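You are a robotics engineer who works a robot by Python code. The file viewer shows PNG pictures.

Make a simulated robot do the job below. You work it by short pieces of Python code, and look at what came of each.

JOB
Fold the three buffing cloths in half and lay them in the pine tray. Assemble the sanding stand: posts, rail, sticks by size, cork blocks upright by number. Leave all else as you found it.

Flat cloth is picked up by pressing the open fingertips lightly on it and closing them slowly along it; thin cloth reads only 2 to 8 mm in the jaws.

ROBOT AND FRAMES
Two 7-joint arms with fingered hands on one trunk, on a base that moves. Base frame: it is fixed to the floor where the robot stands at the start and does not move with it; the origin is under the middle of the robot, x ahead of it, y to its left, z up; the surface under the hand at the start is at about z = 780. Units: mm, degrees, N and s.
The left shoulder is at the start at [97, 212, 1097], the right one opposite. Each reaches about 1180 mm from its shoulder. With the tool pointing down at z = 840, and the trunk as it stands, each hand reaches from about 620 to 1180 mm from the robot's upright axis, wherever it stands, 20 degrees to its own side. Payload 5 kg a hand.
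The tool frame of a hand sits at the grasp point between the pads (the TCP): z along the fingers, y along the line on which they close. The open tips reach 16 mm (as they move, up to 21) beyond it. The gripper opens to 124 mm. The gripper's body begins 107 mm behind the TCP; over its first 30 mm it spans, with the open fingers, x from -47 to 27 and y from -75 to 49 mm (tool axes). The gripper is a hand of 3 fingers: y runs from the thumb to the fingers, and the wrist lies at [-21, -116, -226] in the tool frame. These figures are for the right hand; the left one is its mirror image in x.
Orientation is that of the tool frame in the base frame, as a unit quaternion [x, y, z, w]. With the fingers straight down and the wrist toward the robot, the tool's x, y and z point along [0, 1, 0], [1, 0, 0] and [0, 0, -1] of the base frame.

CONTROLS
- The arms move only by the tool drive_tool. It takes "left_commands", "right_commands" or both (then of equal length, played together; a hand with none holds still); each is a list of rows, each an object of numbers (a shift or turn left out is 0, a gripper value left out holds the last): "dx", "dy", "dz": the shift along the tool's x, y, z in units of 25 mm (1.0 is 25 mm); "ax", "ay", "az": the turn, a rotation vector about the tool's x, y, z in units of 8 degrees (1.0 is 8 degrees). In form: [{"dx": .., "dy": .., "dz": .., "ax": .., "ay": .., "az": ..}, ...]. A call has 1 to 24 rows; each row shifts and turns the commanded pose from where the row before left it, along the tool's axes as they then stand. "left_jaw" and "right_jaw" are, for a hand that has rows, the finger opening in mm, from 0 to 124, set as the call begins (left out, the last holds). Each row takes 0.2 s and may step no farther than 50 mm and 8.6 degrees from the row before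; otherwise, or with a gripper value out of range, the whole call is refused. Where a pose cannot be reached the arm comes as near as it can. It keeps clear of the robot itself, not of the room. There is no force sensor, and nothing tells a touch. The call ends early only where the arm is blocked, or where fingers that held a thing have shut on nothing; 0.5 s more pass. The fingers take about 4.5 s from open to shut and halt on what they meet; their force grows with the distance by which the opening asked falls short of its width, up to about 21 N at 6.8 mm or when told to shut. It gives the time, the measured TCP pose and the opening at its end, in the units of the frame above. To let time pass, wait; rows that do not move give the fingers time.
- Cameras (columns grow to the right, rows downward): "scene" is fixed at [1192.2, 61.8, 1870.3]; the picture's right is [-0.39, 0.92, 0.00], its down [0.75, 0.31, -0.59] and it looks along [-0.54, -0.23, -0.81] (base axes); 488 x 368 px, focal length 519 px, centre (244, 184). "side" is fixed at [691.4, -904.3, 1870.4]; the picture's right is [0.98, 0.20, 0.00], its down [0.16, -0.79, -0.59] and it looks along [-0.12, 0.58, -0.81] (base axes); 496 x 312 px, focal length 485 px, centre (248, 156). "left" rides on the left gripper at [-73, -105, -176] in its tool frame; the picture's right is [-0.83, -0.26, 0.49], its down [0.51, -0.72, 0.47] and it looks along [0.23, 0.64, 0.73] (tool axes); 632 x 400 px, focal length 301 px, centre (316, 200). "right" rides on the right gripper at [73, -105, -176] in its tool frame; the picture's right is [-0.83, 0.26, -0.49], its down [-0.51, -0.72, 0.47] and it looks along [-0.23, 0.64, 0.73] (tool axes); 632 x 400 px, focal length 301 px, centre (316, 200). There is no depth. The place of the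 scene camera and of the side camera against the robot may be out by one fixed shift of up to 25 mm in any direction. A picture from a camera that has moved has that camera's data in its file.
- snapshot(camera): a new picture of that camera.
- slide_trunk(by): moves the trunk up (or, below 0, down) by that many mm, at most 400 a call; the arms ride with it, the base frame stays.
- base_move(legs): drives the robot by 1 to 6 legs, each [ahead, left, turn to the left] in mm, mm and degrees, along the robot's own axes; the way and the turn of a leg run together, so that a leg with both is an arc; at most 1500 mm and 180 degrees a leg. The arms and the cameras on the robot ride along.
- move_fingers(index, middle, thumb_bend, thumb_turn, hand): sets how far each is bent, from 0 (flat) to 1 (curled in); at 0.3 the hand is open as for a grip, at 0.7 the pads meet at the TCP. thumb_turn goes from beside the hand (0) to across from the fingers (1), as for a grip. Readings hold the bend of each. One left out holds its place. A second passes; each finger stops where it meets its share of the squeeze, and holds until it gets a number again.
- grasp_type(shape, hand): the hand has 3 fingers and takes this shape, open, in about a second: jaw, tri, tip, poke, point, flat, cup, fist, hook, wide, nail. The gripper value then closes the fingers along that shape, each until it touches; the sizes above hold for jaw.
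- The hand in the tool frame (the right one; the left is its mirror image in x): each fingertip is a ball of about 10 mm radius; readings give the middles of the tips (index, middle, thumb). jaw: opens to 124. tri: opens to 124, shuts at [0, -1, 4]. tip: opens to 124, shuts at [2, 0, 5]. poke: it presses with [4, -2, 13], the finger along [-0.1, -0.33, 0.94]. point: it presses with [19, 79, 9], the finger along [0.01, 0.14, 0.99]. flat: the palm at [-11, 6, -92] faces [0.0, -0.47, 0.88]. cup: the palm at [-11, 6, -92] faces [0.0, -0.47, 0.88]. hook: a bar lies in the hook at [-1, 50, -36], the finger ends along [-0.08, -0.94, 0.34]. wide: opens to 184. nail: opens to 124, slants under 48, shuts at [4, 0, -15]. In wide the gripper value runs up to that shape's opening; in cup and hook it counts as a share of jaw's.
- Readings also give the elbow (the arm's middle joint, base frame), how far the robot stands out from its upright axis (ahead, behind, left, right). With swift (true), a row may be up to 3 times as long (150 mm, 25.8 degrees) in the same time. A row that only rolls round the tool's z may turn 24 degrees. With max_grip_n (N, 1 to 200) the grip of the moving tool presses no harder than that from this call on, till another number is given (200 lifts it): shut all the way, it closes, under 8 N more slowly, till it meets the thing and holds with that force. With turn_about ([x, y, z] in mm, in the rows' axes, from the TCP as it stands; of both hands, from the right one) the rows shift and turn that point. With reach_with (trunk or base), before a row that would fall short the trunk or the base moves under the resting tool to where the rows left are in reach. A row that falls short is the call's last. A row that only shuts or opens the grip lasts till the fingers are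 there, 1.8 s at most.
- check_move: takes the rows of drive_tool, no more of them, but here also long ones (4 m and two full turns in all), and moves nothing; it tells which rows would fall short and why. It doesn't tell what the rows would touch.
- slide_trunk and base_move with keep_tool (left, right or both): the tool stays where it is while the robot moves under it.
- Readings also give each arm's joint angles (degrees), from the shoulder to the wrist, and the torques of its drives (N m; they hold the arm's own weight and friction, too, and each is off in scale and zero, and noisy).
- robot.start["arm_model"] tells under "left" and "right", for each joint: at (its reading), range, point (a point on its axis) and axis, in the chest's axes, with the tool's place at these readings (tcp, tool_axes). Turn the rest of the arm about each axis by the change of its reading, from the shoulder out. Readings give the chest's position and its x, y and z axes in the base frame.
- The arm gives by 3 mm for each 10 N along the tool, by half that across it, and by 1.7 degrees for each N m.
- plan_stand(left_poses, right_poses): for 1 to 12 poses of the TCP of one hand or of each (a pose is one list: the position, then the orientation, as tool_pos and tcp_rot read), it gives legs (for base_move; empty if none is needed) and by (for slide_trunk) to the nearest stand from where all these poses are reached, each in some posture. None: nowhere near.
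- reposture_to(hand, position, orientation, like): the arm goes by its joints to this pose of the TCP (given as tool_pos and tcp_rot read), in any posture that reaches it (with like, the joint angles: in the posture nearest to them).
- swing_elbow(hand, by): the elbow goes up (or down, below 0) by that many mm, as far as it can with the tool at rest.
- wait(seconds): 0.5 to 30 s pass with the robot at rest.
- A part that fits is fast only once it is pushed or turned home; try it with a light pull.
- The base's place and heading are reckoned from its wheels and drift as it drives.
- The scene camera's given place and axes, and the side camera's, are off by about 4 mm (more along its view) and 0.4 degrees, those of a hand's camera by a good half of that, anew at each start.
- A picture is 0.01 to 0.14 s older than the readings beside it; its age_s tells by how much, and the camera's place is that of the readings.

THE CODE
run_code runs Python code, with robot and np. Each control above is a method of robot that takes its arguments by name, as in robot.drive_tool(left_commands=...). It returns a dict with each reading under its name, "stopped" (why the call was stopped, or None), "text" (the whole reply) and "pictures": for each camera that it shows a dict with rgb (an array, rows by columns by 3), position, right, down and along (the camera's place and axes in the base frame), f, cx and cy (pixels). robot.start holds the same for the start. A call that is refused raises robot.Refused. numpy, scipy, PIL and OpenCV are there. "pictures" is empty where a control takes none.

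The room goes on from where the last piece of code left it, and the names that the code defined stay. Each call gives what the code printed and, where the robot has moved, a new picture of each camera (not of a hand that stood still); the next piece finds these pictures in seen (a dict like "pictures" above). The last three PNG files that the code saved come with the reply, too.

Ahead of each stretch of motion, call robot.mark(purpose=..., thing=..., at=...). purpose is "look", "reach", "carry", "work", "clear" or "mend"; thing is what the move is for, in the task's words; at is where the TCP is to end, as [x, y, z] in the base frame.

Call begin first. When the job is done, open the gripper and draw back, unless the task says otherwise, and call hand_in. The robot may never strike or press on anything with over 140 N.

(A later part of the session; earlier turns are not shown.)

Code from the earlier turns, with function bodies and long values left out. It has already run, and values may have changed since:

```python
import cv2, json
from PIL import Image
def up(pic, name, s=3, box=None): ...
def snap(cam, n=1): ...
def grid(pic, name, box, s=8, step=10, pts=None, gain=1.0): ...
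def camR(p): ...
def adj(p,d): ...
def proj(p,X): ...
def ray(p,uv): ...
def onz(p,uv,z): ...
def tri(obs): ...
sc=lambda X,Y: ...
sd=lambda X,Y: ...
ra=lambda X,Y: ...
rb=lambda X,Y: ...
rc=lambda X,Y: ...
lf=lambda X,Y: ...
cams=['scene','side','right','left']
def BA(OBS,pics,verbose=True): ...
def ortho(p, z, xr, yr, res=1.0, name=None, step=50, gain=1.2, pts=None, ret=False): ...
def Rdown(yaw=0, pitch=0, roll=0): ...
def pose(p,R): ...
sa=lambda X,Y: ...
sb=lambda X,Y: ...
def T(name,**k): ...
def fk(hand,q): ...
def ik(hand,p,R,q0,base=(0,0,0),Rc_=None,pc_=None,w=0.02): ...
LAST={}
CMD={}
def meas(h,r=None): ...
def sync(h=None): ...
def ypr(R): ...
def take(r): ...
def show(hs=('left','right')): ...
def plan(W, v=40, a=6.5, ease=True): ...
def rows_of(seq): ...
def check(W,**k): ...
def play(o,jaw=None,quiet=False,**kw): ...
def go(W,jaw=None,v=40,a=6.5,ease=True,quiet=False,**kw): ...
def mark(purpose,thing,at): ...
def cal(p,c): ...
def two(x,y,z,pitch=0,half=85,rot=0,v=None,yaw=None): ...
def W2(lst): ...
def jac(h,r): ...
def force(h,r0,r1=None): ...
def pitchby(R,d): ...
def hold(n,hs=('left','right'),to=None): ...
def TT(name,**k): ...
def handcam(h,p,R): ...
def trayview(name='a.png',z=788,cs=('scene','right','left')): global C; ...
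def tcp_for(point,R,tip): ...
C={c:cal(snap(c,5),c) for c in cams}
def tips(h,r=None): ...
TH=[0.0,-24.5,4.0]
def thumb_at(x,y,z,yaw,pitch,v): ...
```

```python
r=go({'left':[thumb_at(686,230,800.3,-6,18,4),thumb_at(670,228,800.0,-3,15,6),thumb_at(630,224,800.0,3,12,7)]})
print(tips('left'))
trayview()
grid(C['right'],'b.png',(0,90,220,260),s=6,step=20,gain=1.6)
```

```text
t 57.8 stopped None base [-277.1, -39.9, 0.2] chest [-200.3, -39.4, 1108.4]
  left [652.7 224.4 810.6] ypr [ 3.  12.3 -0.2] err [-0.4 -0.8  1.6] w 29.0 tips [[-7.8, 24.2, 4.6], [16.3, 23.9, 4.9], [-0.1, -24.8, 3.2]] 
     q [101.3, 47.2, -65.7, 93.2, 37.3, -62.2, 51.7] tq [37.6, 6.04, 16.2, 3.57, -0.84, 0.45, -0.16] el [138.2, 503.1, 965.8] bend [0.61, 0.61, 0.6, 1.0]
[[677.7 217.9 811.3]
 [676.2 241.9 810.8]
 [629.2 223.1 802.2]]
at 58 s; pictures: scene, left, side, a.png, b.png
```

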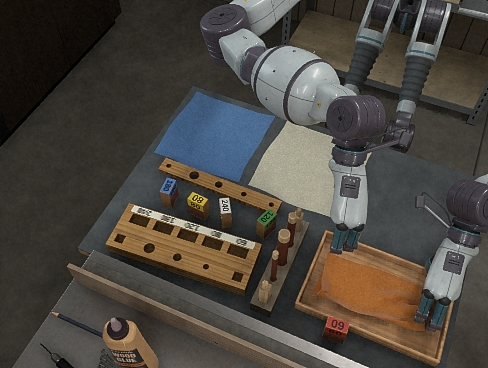

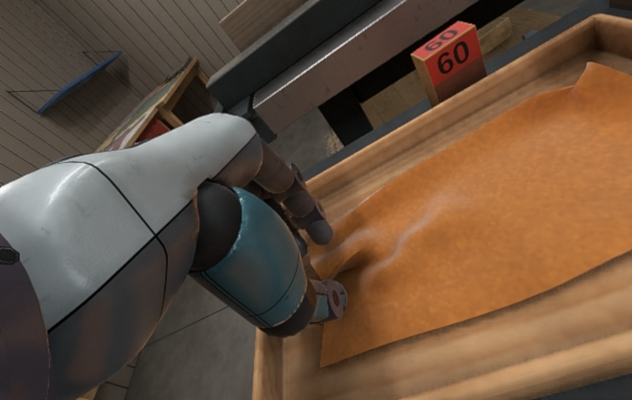

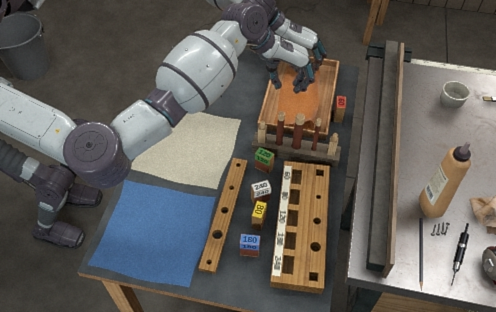

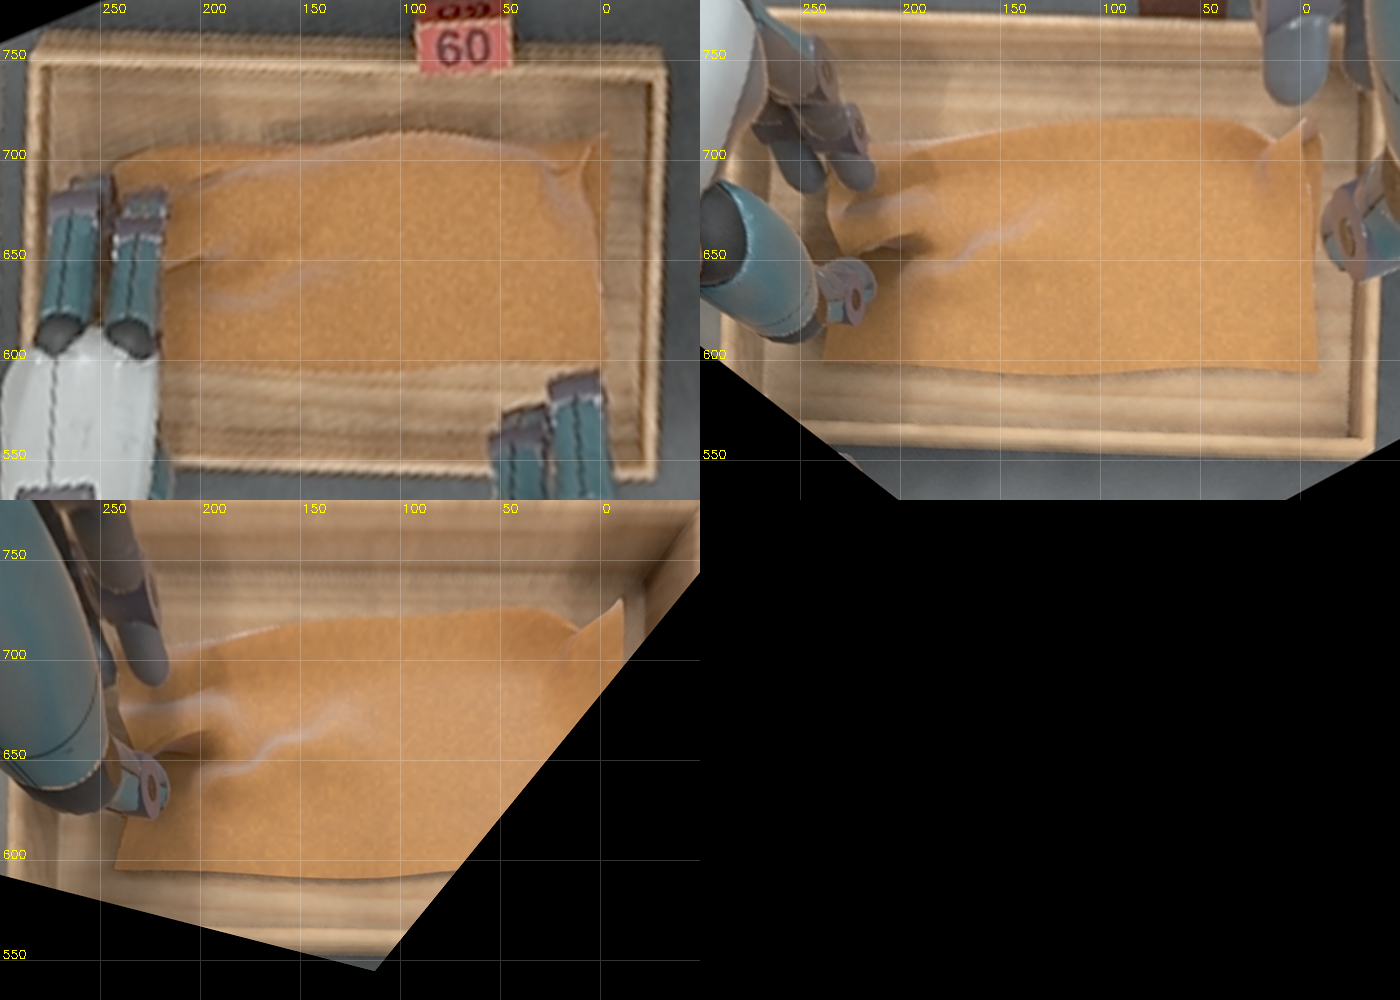

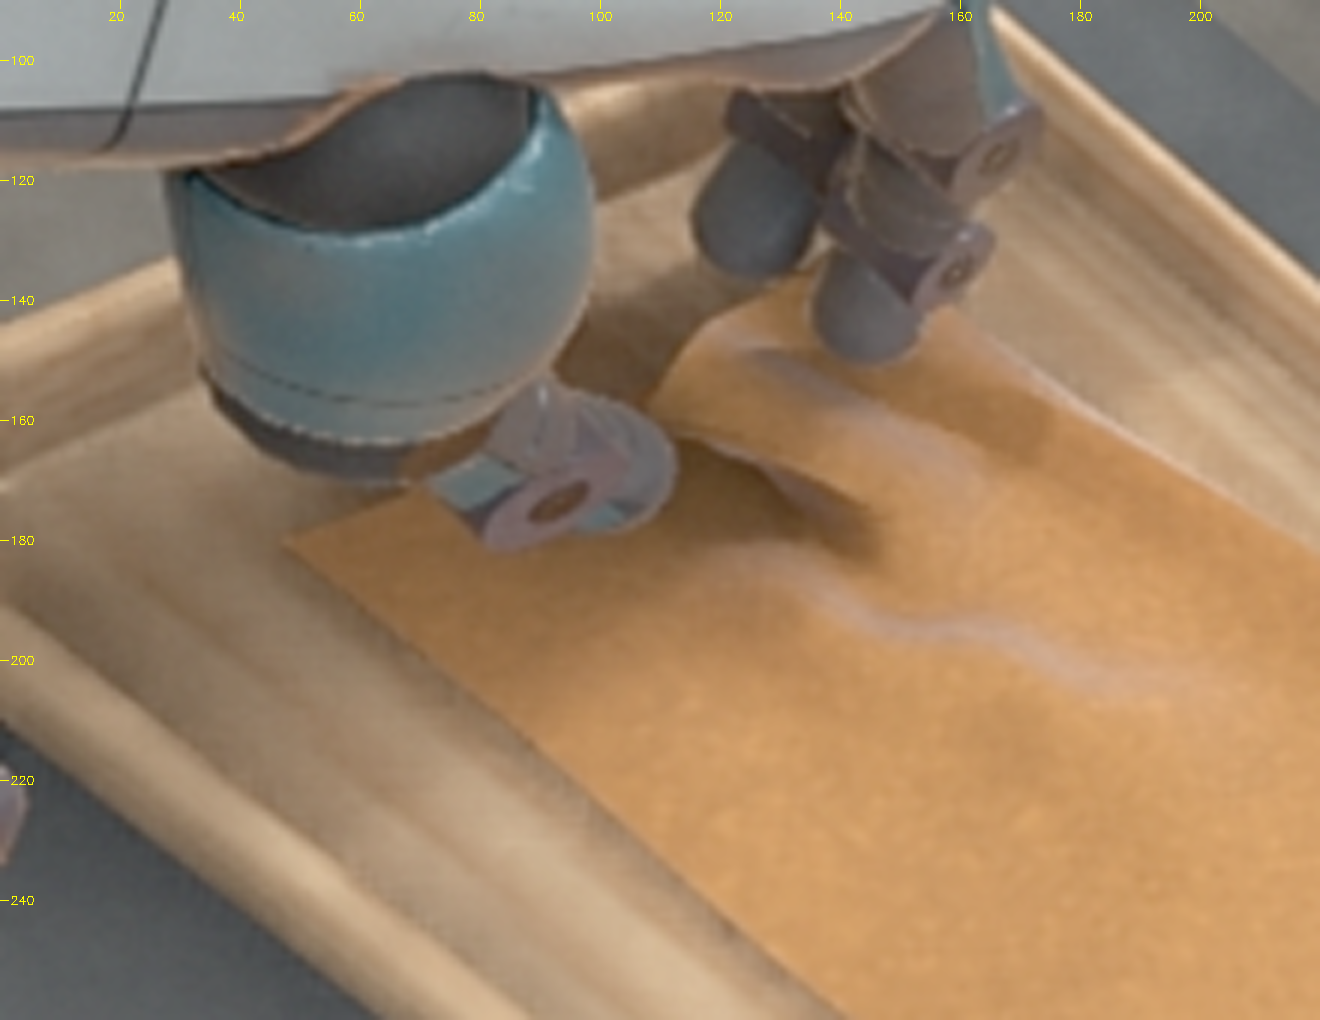

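```python
mark('reach','cream buffing cloth',[470,10,950])
pR,RR=CMD['right']
L2,R2=two(470,20,950)
r=go({'left':[([648,222,850],Rdown(-3,8),15),([580,185,925],Rdown(-11,2)),L2],'right':[(pR+[-5,-2,3],RR),([570,-5,950],Rdown(12)),R2]},jaw=56)
trayview(cs=('scene','side','left','right'))
```

```text
t 60.4 stopped None base [-277.1, -39.9, 0.2] chest [-200.3, -39.5, 1108.5]
  left [469.2 104.  951. ] ypr [-11.9   0.5   0.3] err [-0.8 -1.   1. ] w 54.2 tips [[-7.4, 37.7, 5.1], [16.6, 37.0, 4.8], [0.5, -39.2, 3.6]] 
     q [113.0, 48.8, -64.1, 115.9, 60.1, -84.5, 49.5] tq [35.51, 1.85, 16.73, 0.17, -1.14, 0.73, -0.39] el [148.0, 513.0, 1037.9] bend [0.52, 0.52, 0.53, 1.0]
  right [470.5 -66.1 950.1] ypr [11.8  0.3  0.2] err [ 0.5 -1.1  0.1] w 52.5 tips [[7.5, 36.3, 5.2], [-16.4, 37.2, 5.0], [0.3, -38.6, 4.1]] 
     q [118.1, 37.4, -70.8, 113.2, 57.5, -87.3, 59.5] tq [37.71, 1.0, 23.27, 2.85, -1.29, 0.79, 0.11] el [216.7, -513.0, 1055.1] bend [0.52, 0.52, 0.54, 1.0]
at 60 s; pictures: scene, right, left, side, a.png
```

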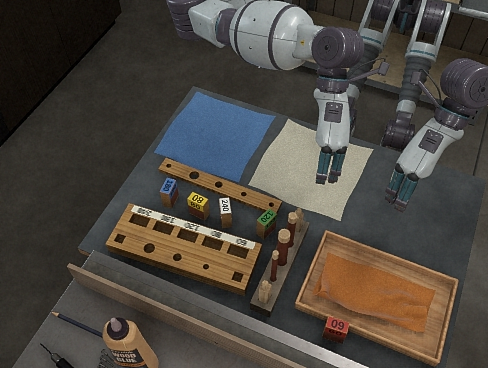

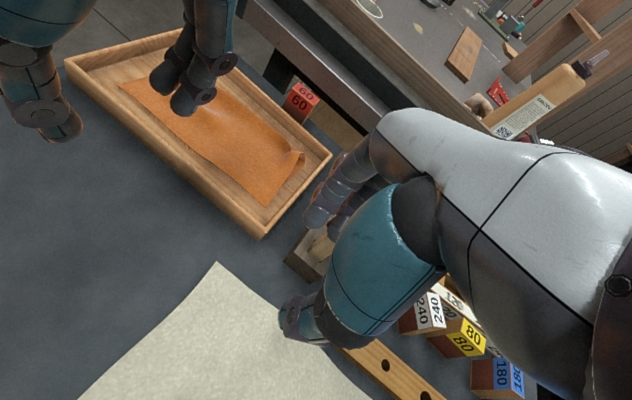

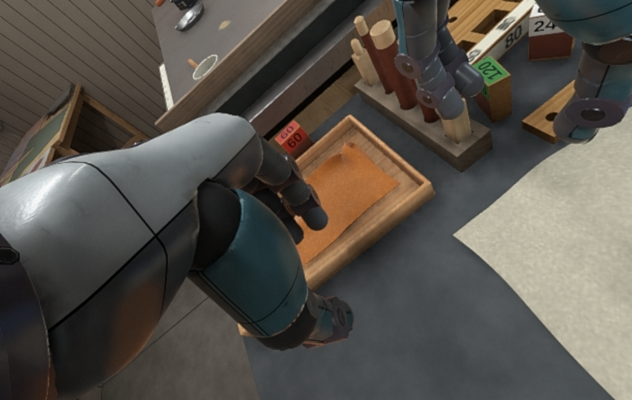

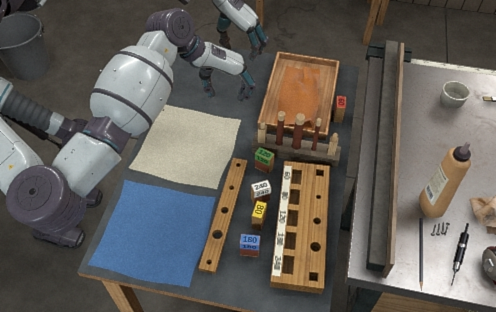

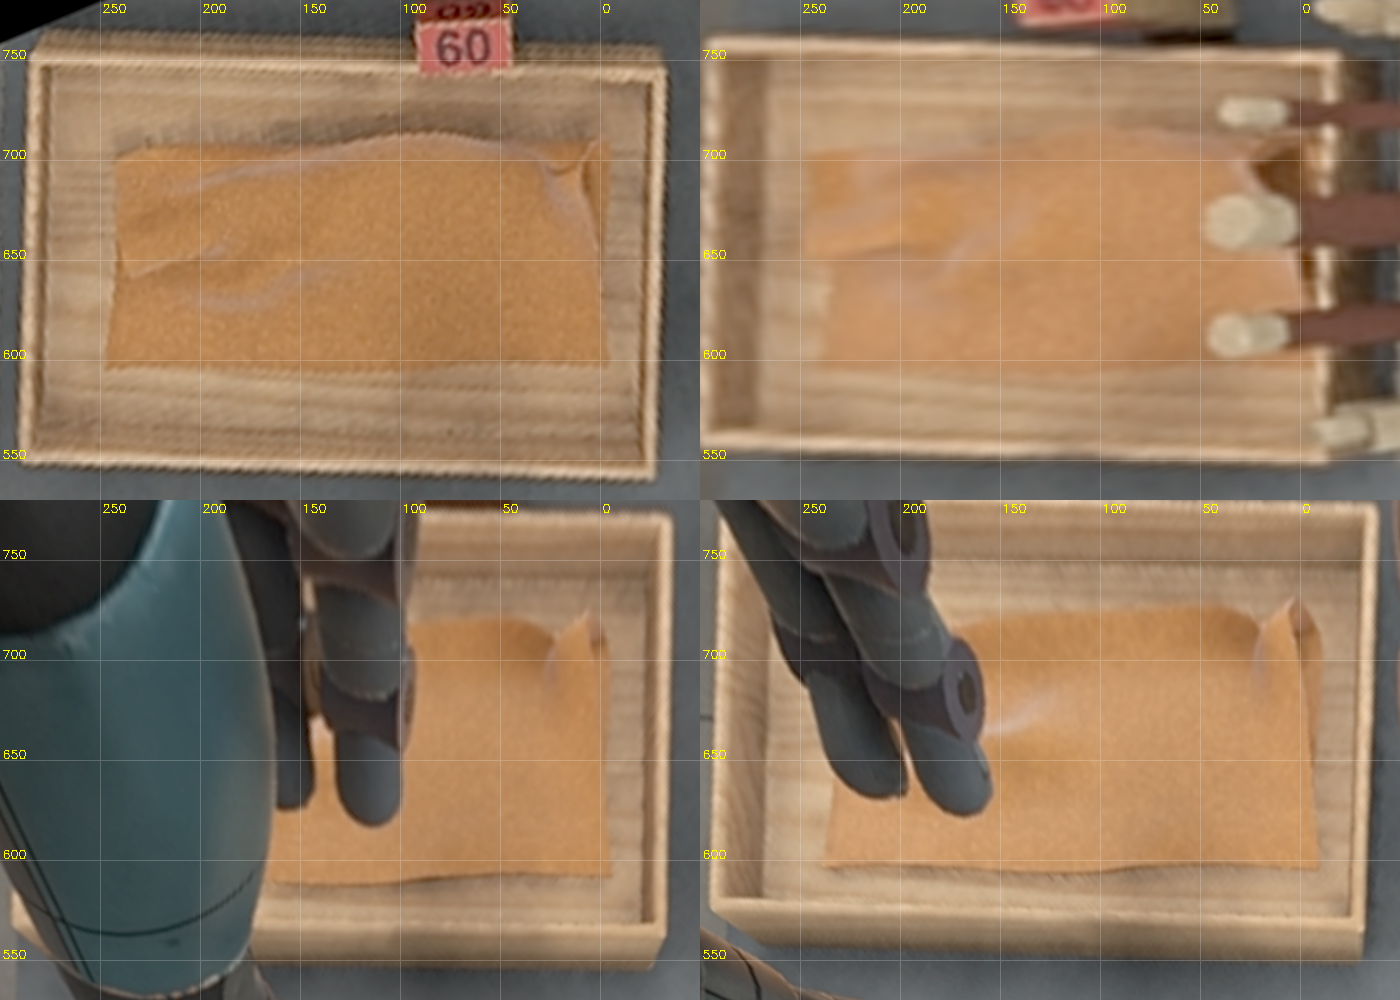

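```python
mark('reach','cream buffing cloth',[365,-129,797])
r=go(W2([two(385,-105,900,rot=-3),two(365,-129,840,rot=-3.5,v=30),two(365,-129,808,rot=-3.5,v=18)]))
r0=LAST['r']; E0={h:meas(h)[0][2]-CMD[h][0][2] for h in('left','right')}
def clothview(yc,name='a.png',z=781,xr=(200,530)):
    global C
    C={c:cal(snap(c,3),c) for c in cams}
    im=[ortho(C[c],z,xr,(yc-165,yc+165),0.55,None,ret=True,gain=1.3,pts=np.vstack([tips('left'),tips('right')])) for c in cams]
    Image.fromarray(np.vstack([np.hstack(im[:2]),np.hstack(im[2:])])).save(name)
clothview(-125)
```

```text
t 62.9 stopped None base [-277.1, -39.9, 0.2] chest [-200.3, -39.2, 1109.1]
  left [369.1 -44.5 807.9] ypr [-15.5   0.1   0.2] err [-1.1 -0.3 -0.1] w 54.2 tips [[-7.4, 37.7, 5.1], [16.6, 37.0, 4.8], [0.5, -39.2, 3.6]] 
     q [104.0, 37.4, -75.3, 126.1, 42.3, -86.9, 67.1] tq [33.06, 2.11, 16.67, 5.33, -1.49, 0.56, -0.15] el [190.0, 437.1, 958.2] bend [0.52, 0.52, 0.53, 1.0]
  right [ 359.7 -214.4  808.5] ypr [ 8.8 -0.  -0.2] err [-0.1 -0.6  0.5] w 52.5 tips [[7.5, 36.3, 5.2], [-16.4, 37.2, 5.0], [0.3, -38.6, 4.1]] 
     q [102.4, 61.4, -73.0, 132.7, 46.8, -77.0, 63.3] tq [26.81, 6.29, 20.9, 4.83, -1.34, 0.74, 0.16] el [61.2, -653.1, 1003.8] bend [0.52, 0.52, 0.54, 1.0]
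at 63 s; pictures: scene, right, left, side, a.png
```

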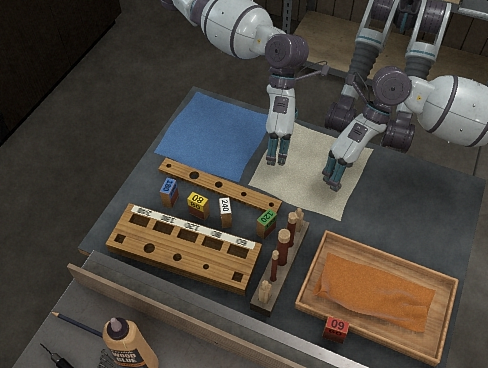

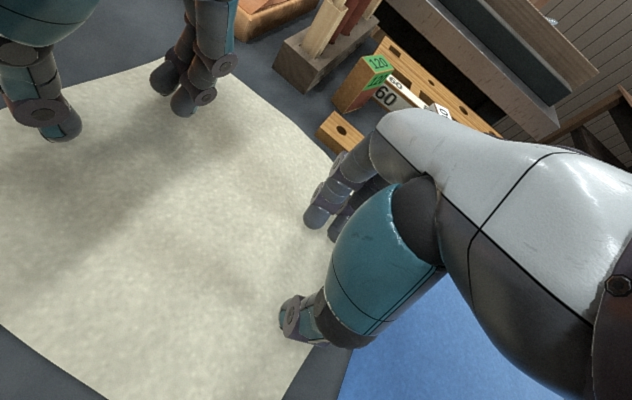

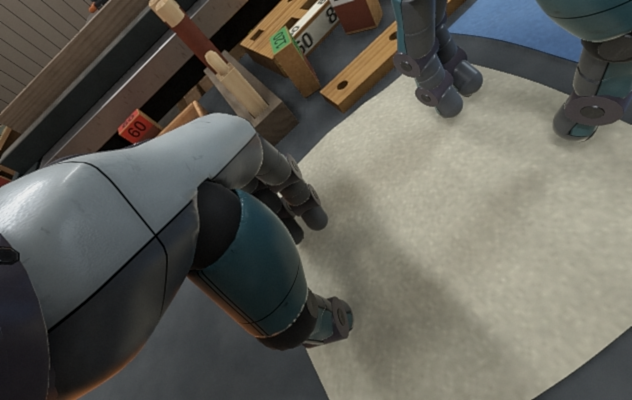

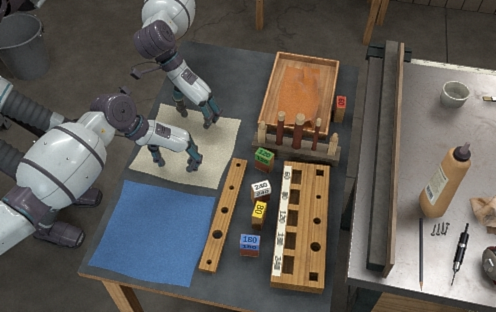

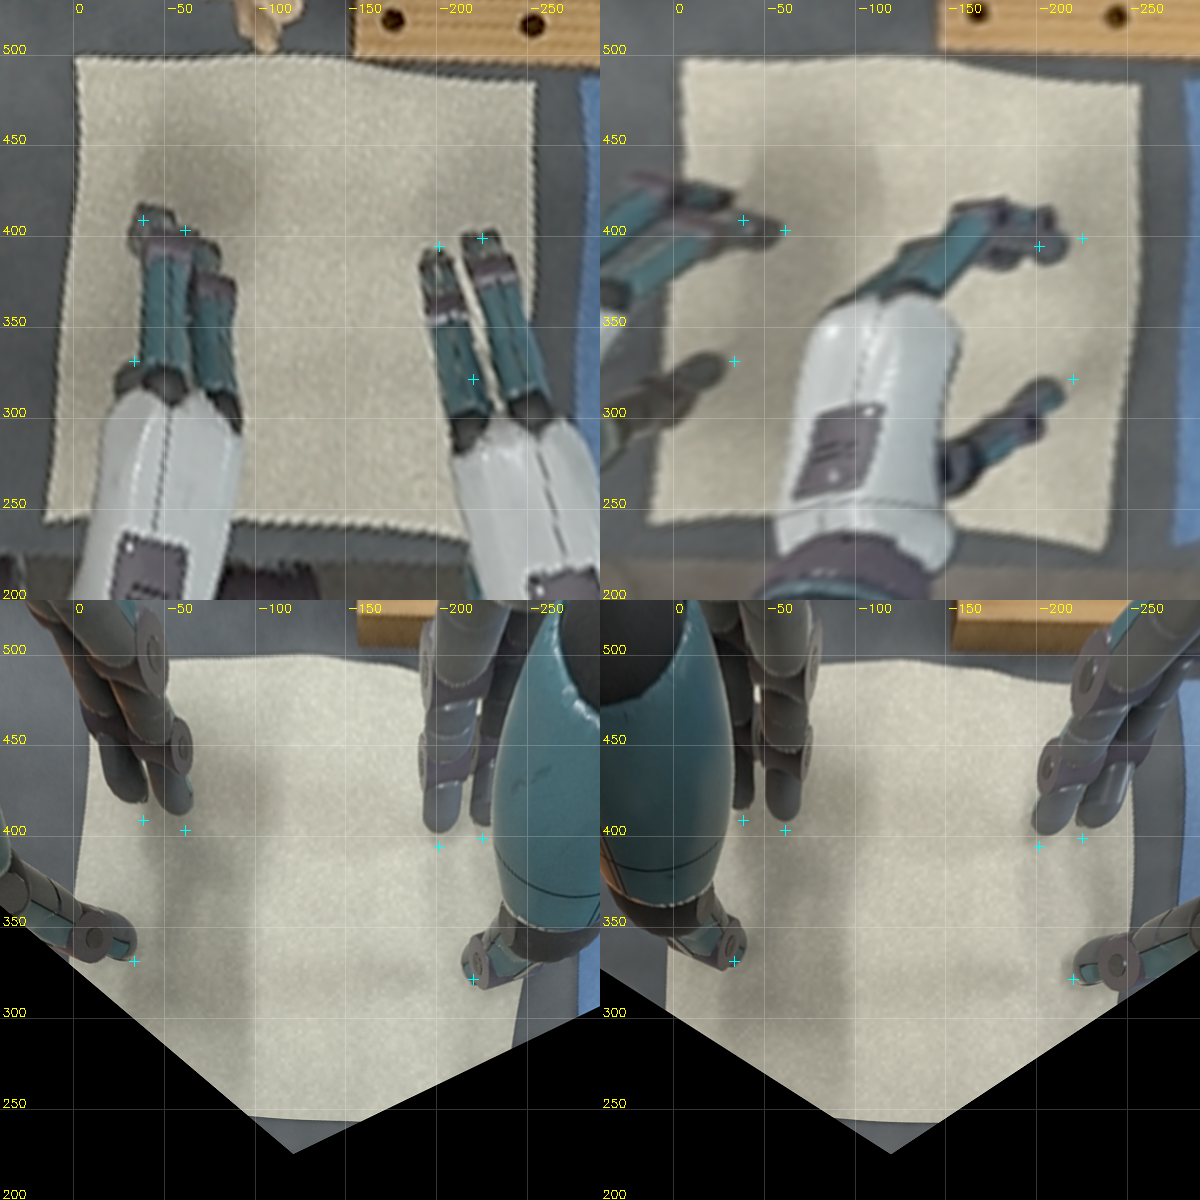

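```python
mark('work','cream buffing cloth',[365,-129,796])
def press_to(zs,v=8):
    return go({h:[(np.r_[CMD[h][0][:2],zs[h]],CMD[h][1],v)] for h in zs},quiet=True)
def pressed(): return {h:round(meas(h)[0][2]-CMD[h][0][2]-E0[h],1) for h in('left','right')}
r=press_to({'left':796.3,'right':795.3}); show(); print(pressed(),{h:force(h,r0) for h in('left','right')})
```

```text
t 64.0 stopped None base [-277.1, -39.9, 0.2] chest [-200.3, -39.4, 1108.4]
  left [369.7 -45.3 797.7] ypr [-15.5   0.2   0.1] err [-0.5 -1.1  1.4] w 54.2 tips [[-7.4, 37.7, 5.1], [16.6, 37.0, 4.8], [0.5, -39.2, 3.6]] 
     q [103.2, 37.3, -75.7, 125.9, 41.1, -86.3, 67.1] tq [30.64, 2.82, 14.46, 3.89, -1.35, 0.33, -0.25] el [188.0, 437.1, 950.9] bend [0.52, 0.52, 0.53, 1.0]
  right [ 359.5 -214.7  796.5] ypr [ 8.8  0.1 -0.2] err [-0.3 -0.9  1.2] w 54.5 tips [[7.5, 36.3, 5.2], [-16.4, 37.2, 5.0], [0.3, -38.6, 4.1]] 
     q [102.3, 61.5, -74.7, 132.5, 45.4, -75.9, 64.0] tq [25.56, 6.33, 20.14, 4.51, -1.31, 0.67, 0.14] el [60.0, -654.0, 1003.0] bend [0.52, 0.52, 0.53, 1.0]
{'left': np.float64(1.5), 'right': np.float64(0.7)} {'left': array([-1.7,  0.2,  5.3]), 'right': array([-0.6, -0.1,  2. ])}
at 64 s; pictures: scene, right, left, side
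```

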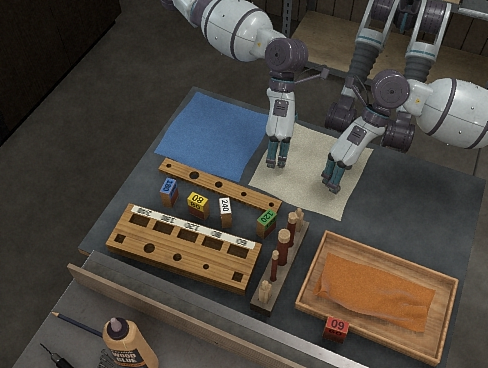

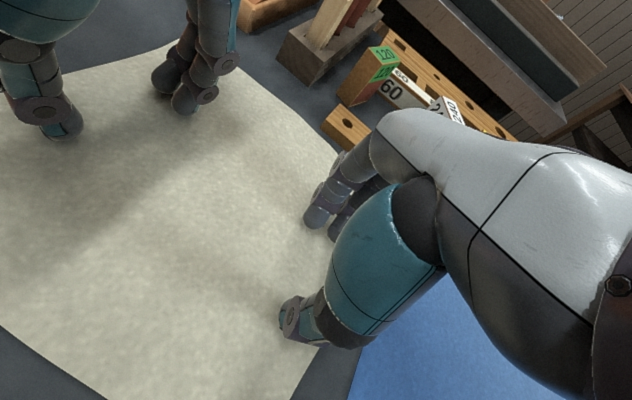

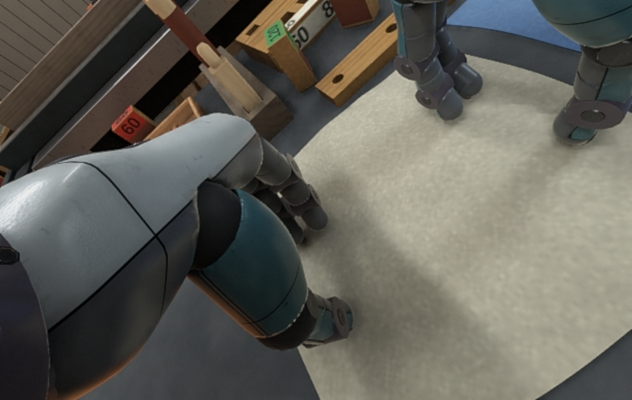

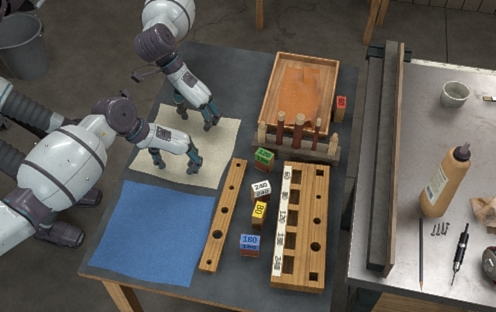

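```python
to={'left':(CMD['left'][0]+[0,0,0.0],pitchby(CMD['left'][1],0.25)),'right':(CMD['right'][0]+[0,0,-0.4],pitchby(CMD['right'][1],0.3))}
r=play(hold(6,to=to),jaw=26); print(pressed())
clothview(-125)
```

```text
STOPPED stopped in row 6 (left hand): the held thing left the tool; the commanded pose is now the measured one
clock: 65.7
left_tool_pos: [369.4, -45.2, 797.4]
left_tcp_rot: [0.796, 0.605, 0.002, 0.001]
left_width: 25.8
left_shape: jaw
left_bend: [0.64, 0.62, 0.62, 1.0]
left_fingertips: [[-8.6, 19.7, 4.5], [14.5, 22.3, 4.5], [-0.3, -21.5, 2.8]]
left_joint angles: [103.2, 37.3, -75.7, 125.9, 41.1, -86.3, 67.1]
left_joint torques: [33.86, 2.06, 15.83, 3.81, -1.4, 0.43, -0.21]
left_elbow: [188.0, 437.1, 950.9]
right_tool_pos: [359.1, -214.7, 795.4]
right_tcp_rot: [0.652, 0.758, -0.001, 0.001]
right_width: 18.6
right_shape: jaw
right_bend: [0.68, 0.66, 0.64, 1.0]
right_fingertips: [[8.0, 13.8, 4.4], [-14.6, 17.6, 4.4], [1.0, -15.8, 2.2]]
right_joint angles: [102.3, 61.5, -74.7, 132.5, 45.3, -75.9, 64.0]
right_joint torques: [26.03, 6.11, 20.64, 4.8, -1.3, 0.76, 0.15]
right_elbow: [59.9, -654.0, 1001.9]
left joints allow a turn about the tool's z of: [240.0, -100.0]
right joints allow a turn about the tool's z of: [100.0, -230.0]
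trunk travel left (down, up): [-286.0, 278.0]
robot x, y, heading: [-277.1, -39.9, 0.2]
stands out: [720.0, 300.0, 560.0, 700.0]
chest position: [-200.3, -39.3, 1108.4]
chest axes: [[0.8127, 0.0037, -0.5827], [-0.0046, 1.0, 0.0], [0.5827, 0.0027, 0.8127]]
stopped in row 6 (left hand): the held thing left the tool; the commanded pose is now the measured one
t 65.7 stopped stopped in row 6 (left hand): the held thing left the tool; the commanded pose is now the measured one base [-277.1, -39.9, 0.2] chest [-200.3, -39.3, 1108.4]
  left [369.4 -45.2 797.4] ypr [-15.5   0.2   0.1] err [-0.8 -1.   1.1] w 25.8 tips [[-8.6, 19.7, 4.5], [14.5, 22.3, 4.5], [-0.3, -21.5, 2.8]] 
     q [103.2, 37.3, -75.7, 125.9, 41.1, -86.3, 67.1] tq [33.86, 2.06, 15.83, 3.81, -1.4, 0.43, -0.21] el [188.0, 437.1, 950.9] bend [0.64, 0.62, 0.62, 1.0]
  right [ 359.1 -214.7  795.4] ypr [ 8.6 -0.  -0.2] err [-0.7 -0.9  0.5] w 18.6 tips [[8.0, 13.8, 4.4], [-14.6, 17.6, 4.4], [1.0, -15.8, 2.2]] 
     q [102.3, 61.5, -74.7, 132.5, 45.3, -75.9, 64.0] tq [26.03, 6.11, 20.64, 4.8, -1.3, 0.76, 0.15] el [59.9, -654.0, 1001.9] bend [0.68, 0.66, 0.64, 1.0]
{'left': np.float64(1.2), 'right': np.float64(0.0)}
at 66 s; pictures: scene, right, left, side, a.png
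```

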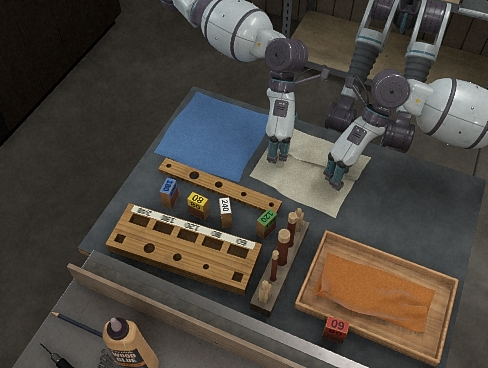

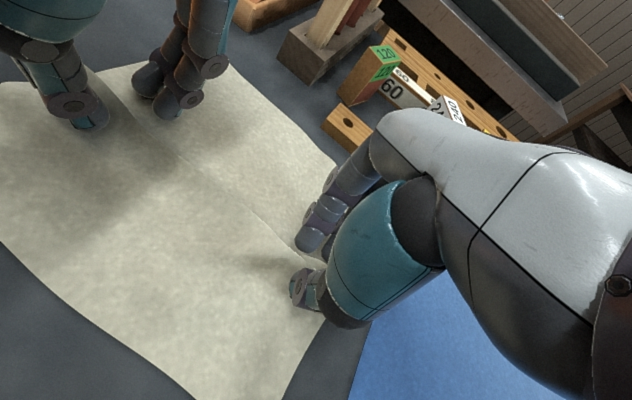

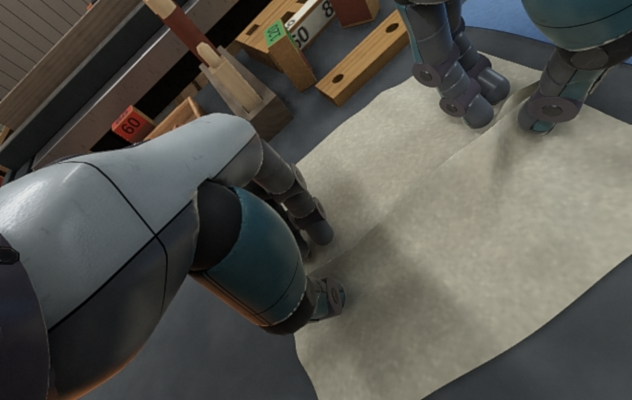

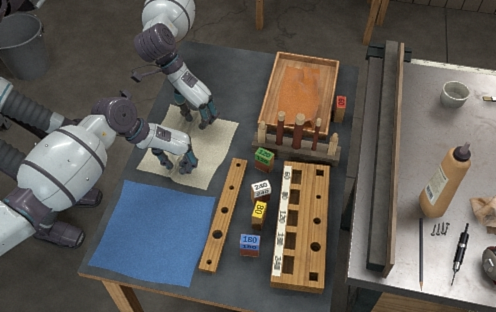

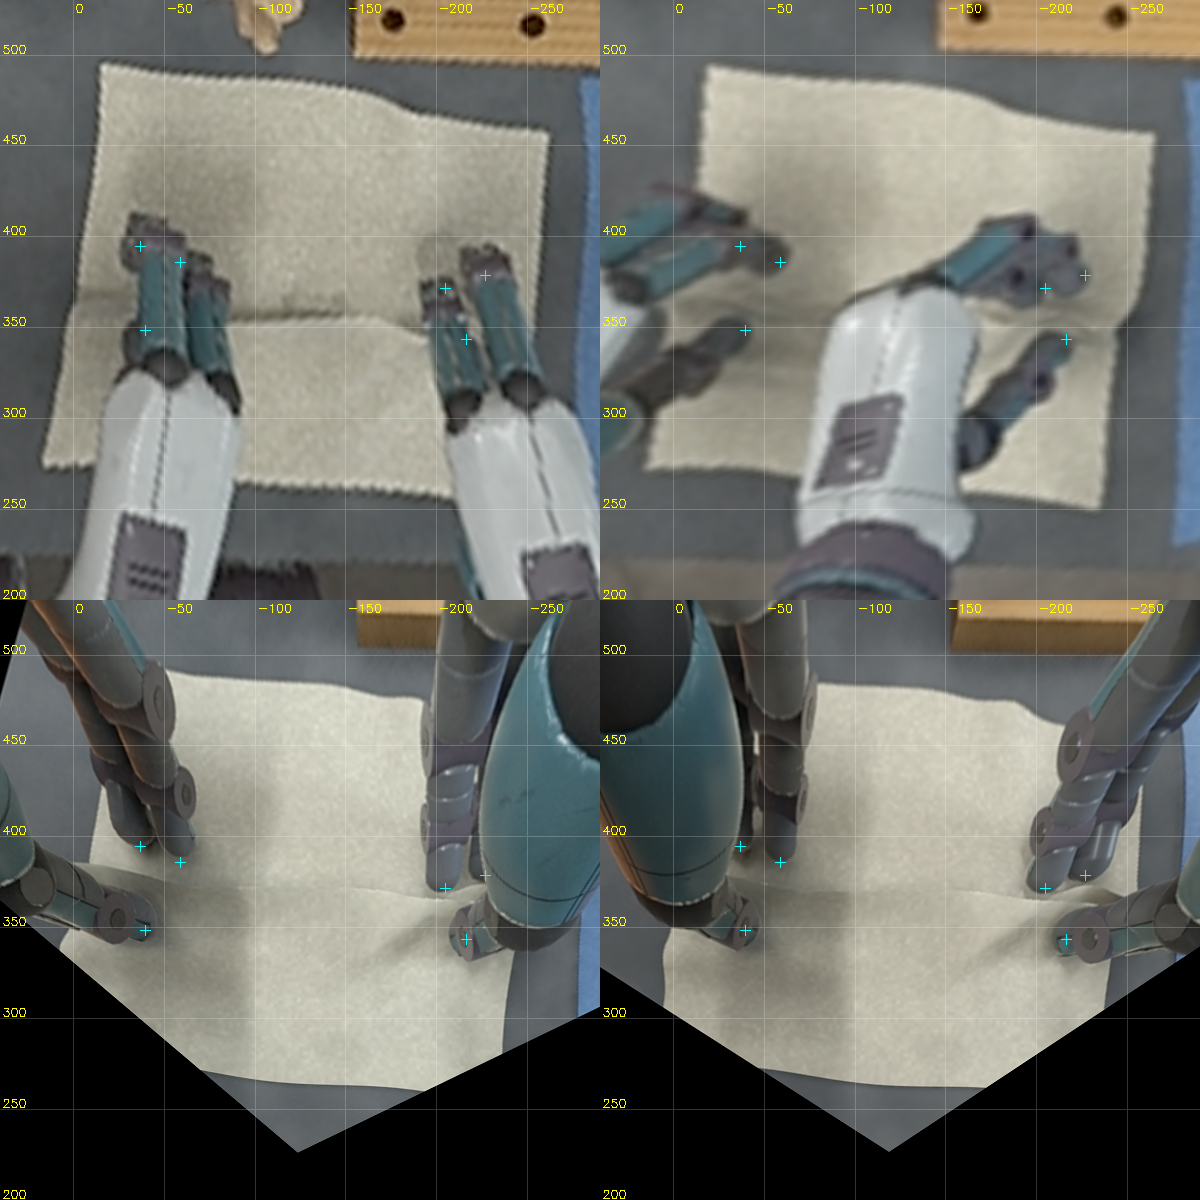

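```python
sync()
grid(C['right'],'a.png',(0,30,340,330),s=4,step=20,gain=0.7)
grid(C['left'],'b.png',(280,50,620,350),s=4,step=20,gain=0.9)
grid(C['scene'],'c.png',(240,115,385,225),s=9,step=10,gain=0.8)
print(tips('left'),tips('right'))
```

```text
[[386.1 -58.8 793. ]
 [394.8 -37.2 793. ]
 [348.6 -39.7 794.5]] [[ 371.5 -204.7  791. ]
 [ 378.7 -226.5  791. ]
 [ 343.3 -216.1  793.2]]
at 66 s; pictures: a.png, b.png, c.png
```

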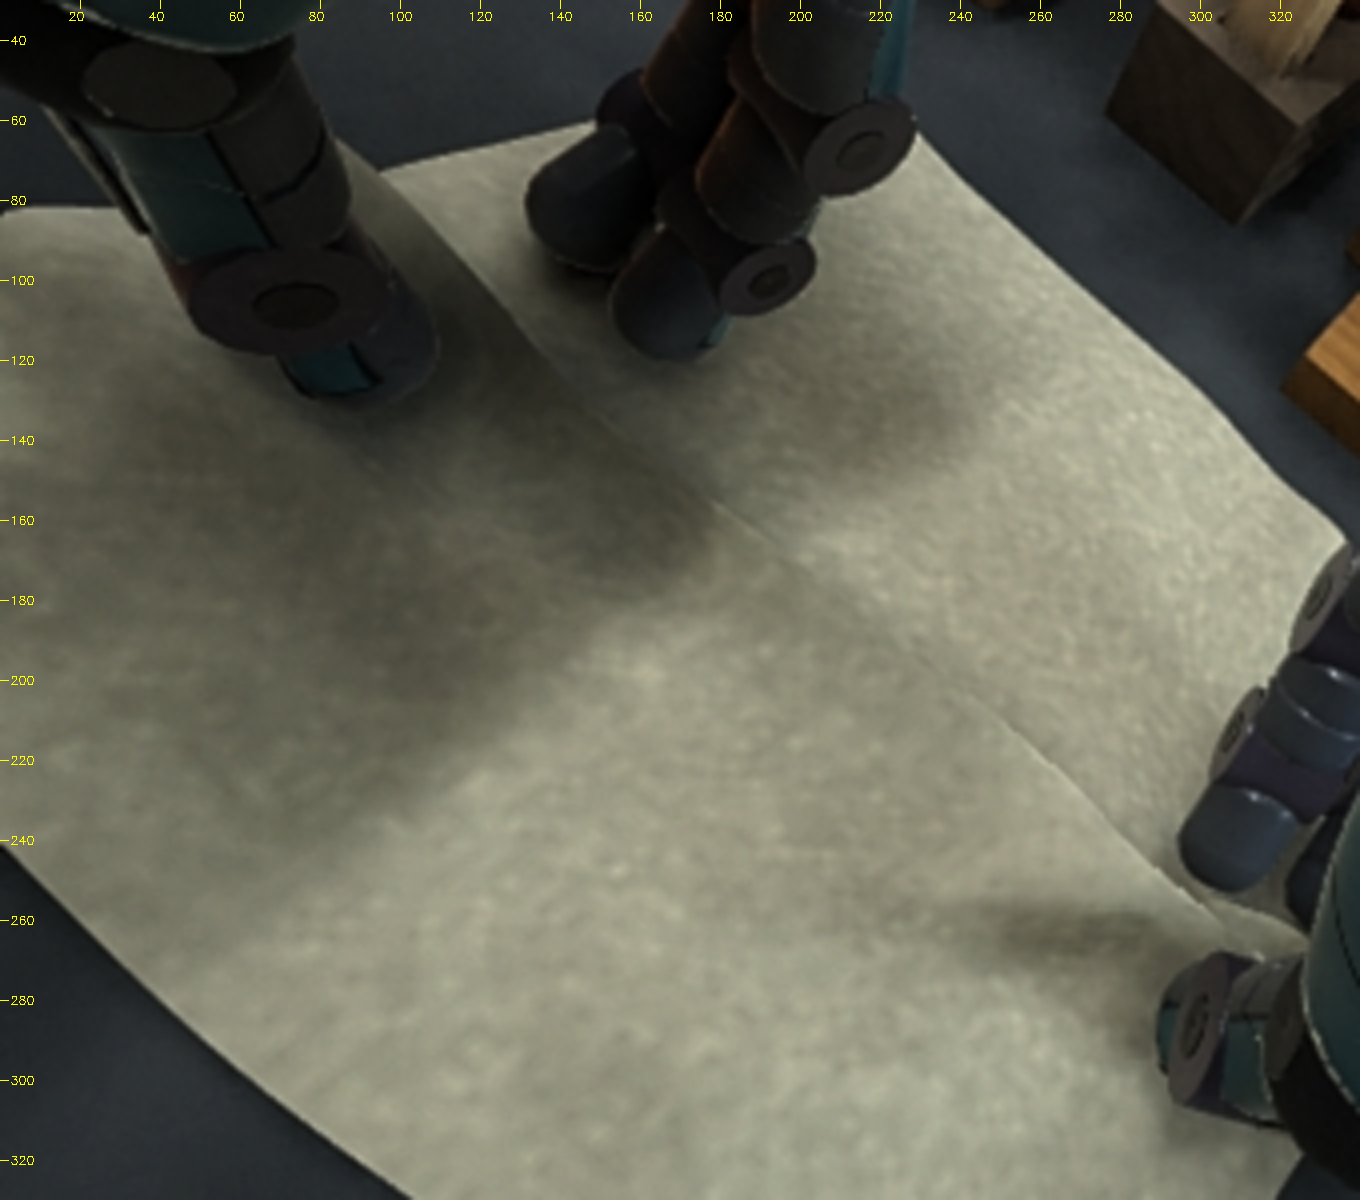

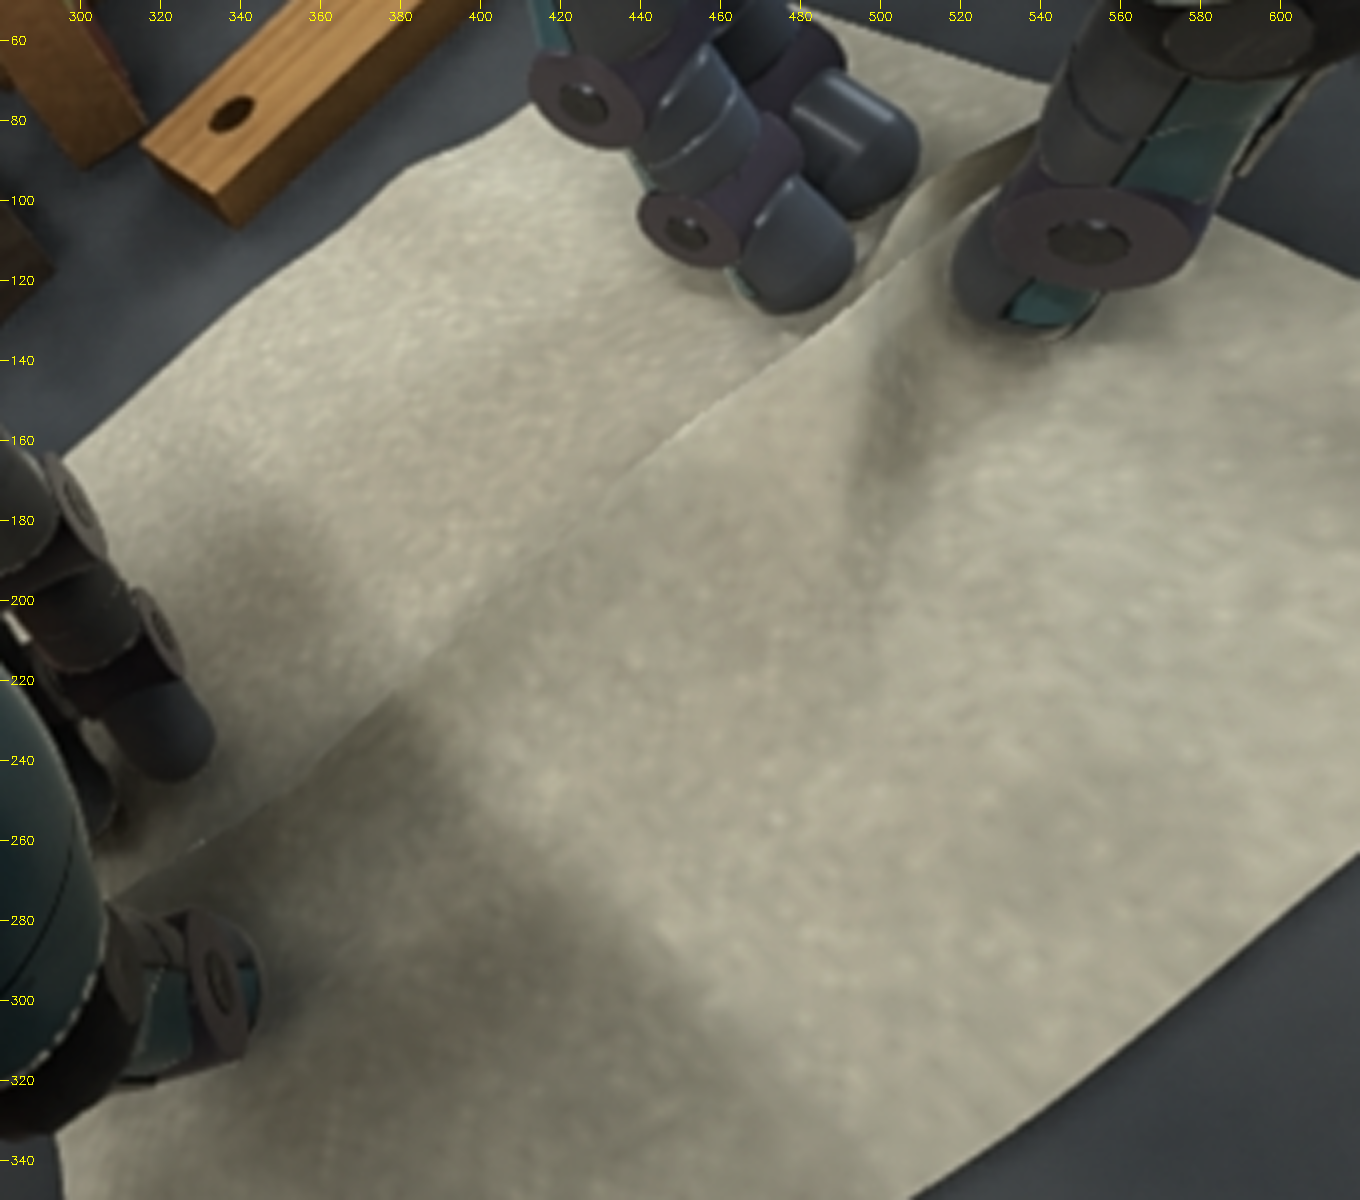

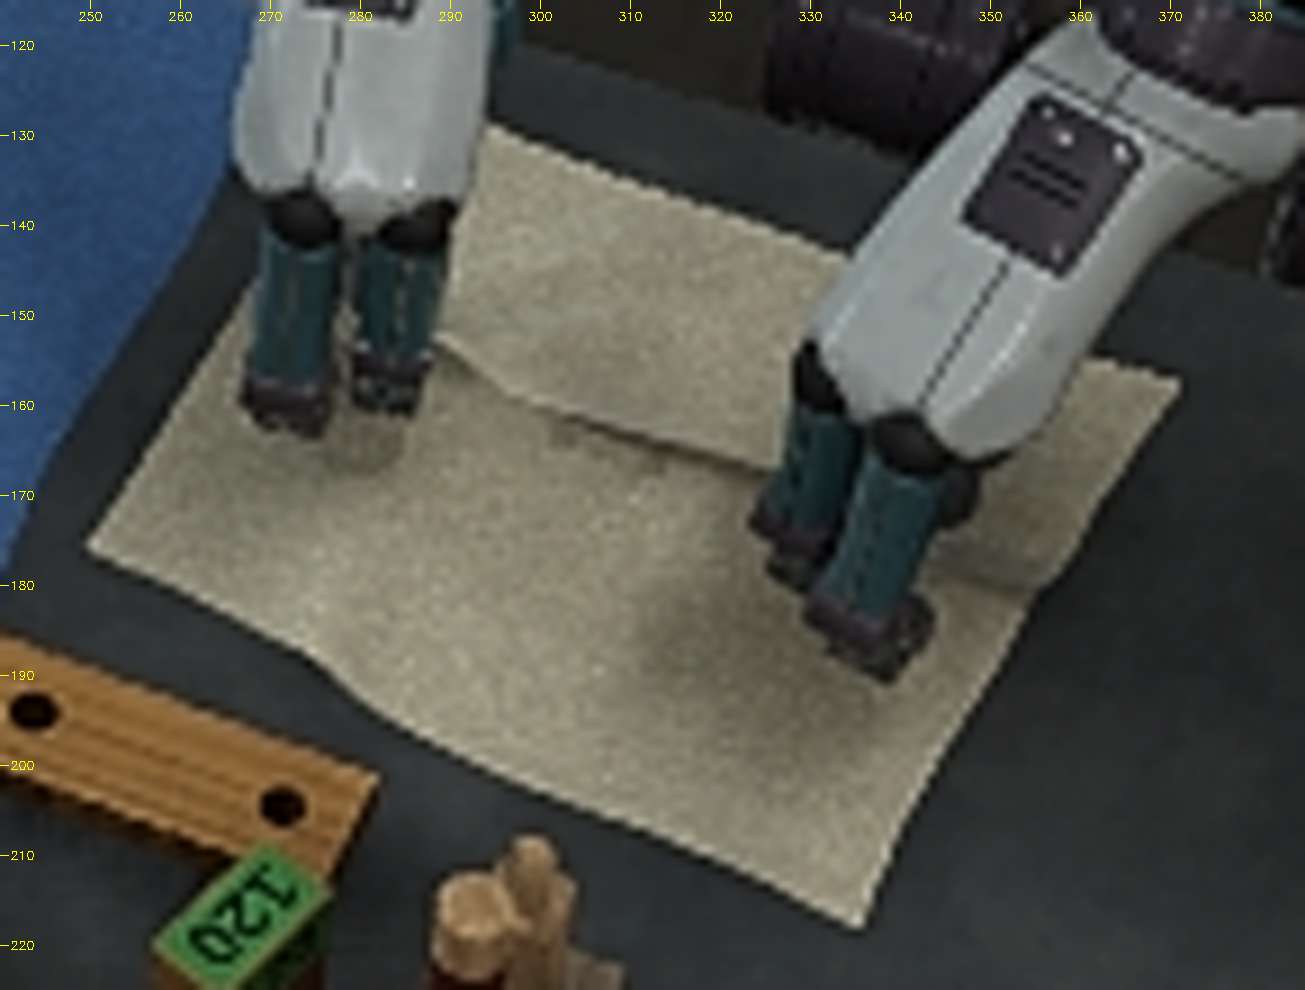

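```python
from scipy.ndimage import gaussian_filter, uniform_filter
def orth_raw(p,z,xr,yr,res,off=(0,0)):
    xs=np.arange(xr[1],xr[0],-res)-res/2; ys=np.arange(yr[1],yr[0],-res)-res/2
    Yg,Xg=np.meshgrid(ys,xs); P=np.stack([Xg+off[0],Yg+off[1],np.zeros_like(Xg)+z],-1)
    uv=proj(p,P)-0.5
    return cv2.remap(p['g'],uv[...,0].astype(np.float32),uv[...,1].astype(np.float32),cv2.INTER_CUBIC)
def prep(p):
    g=p['rgb'].astype(np.float32).mean(2); g=np.log(g+5); p['g']=(gaussian_filter(g,0.7)-gaussian_filter(g,3.0)).astype(np.float32); return p
def ncc(a,b,w):
    f=lambda x:uniform_filter(x,w)
    return f(a*b)/np.sqrt(f(a*a)*f(b*b)+1e-12)
def profile(yc,xr=(270,480),name='a.png',half=35,flat=((275,310),(420,470))):
    A=prep(snap('left',8)); B=prep(snap('right',8))
    yr=(yc-half,yc+half); best=[]
    for fx in flat:
        a=orth_raw(A,781,fx,yr,0.5); sc_=[]
        for dx in np.arange(-7,7.1,0.5):
            for dy in np.arange(-9,9.1,0.5):
                b=orth_raw(B,781,fx,yr,0.5,(dx,dy)); sc_.append(((a*b).sum()/np.sqrt((a*a).sum()*(b*b).sum()),dx,dy))
        best.append(max(sc_))
    print('flat offsets',best)
    off=np.mean([b[1:] for b in best],0)
    zs=np.arange(774,822,1.0); V=[]
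    for z in zs:
        a=orth_raw(A,z,xr,yr,0.5); b=orth_raw(B,z,xr,yr,0.5,off)
        V.append(ncc(a,b,(7,60))[:,[35,70,105]])
    V=np.array(V)  # z, x, 3
    ims=[]
    for k in range(3):
        im=np.clip(V[::-1,::-1,k]*300,0,255).astype(np.uint8); im=cv2.resize(im,None,fx=3,fy=6,interpolation=cv2.INTER_LINEAR); im=cv2.cvtColor(im,cv2.COLOR_GRAY2RGB)
        for x in range(xr[0]+10,xr[1],20): cv2.putText(im,str(x),(int((x-xr[0])*6)-12,12),cv2.FONT_HERSHEY_SIMPLEX,0.4,(255,255,0),1); cv2.line(im,(int((x-xr[0])*6),14),(int((x-xr[0])*6),22),(255,255,0),1)
        for z in range(780,820,10): cv2.putText(im,str(z),(0,int((821.5-z)*6)+4),cv2.FONT_HERSHEY_SIMPLEX,0.4,(0,255,255),1)
        ims.append(im)
    Image.fromarray(np.vstack(ims)).save(name)
profile(-125)
```

```text
flat offsets [(np.float32(0.7372985), np.float64(1.5), np.float64(0.0)), (np.float32(0.938696), np.float64(2.0), np.float64(-3.0))]
at 66 s; pictures: a.png
```

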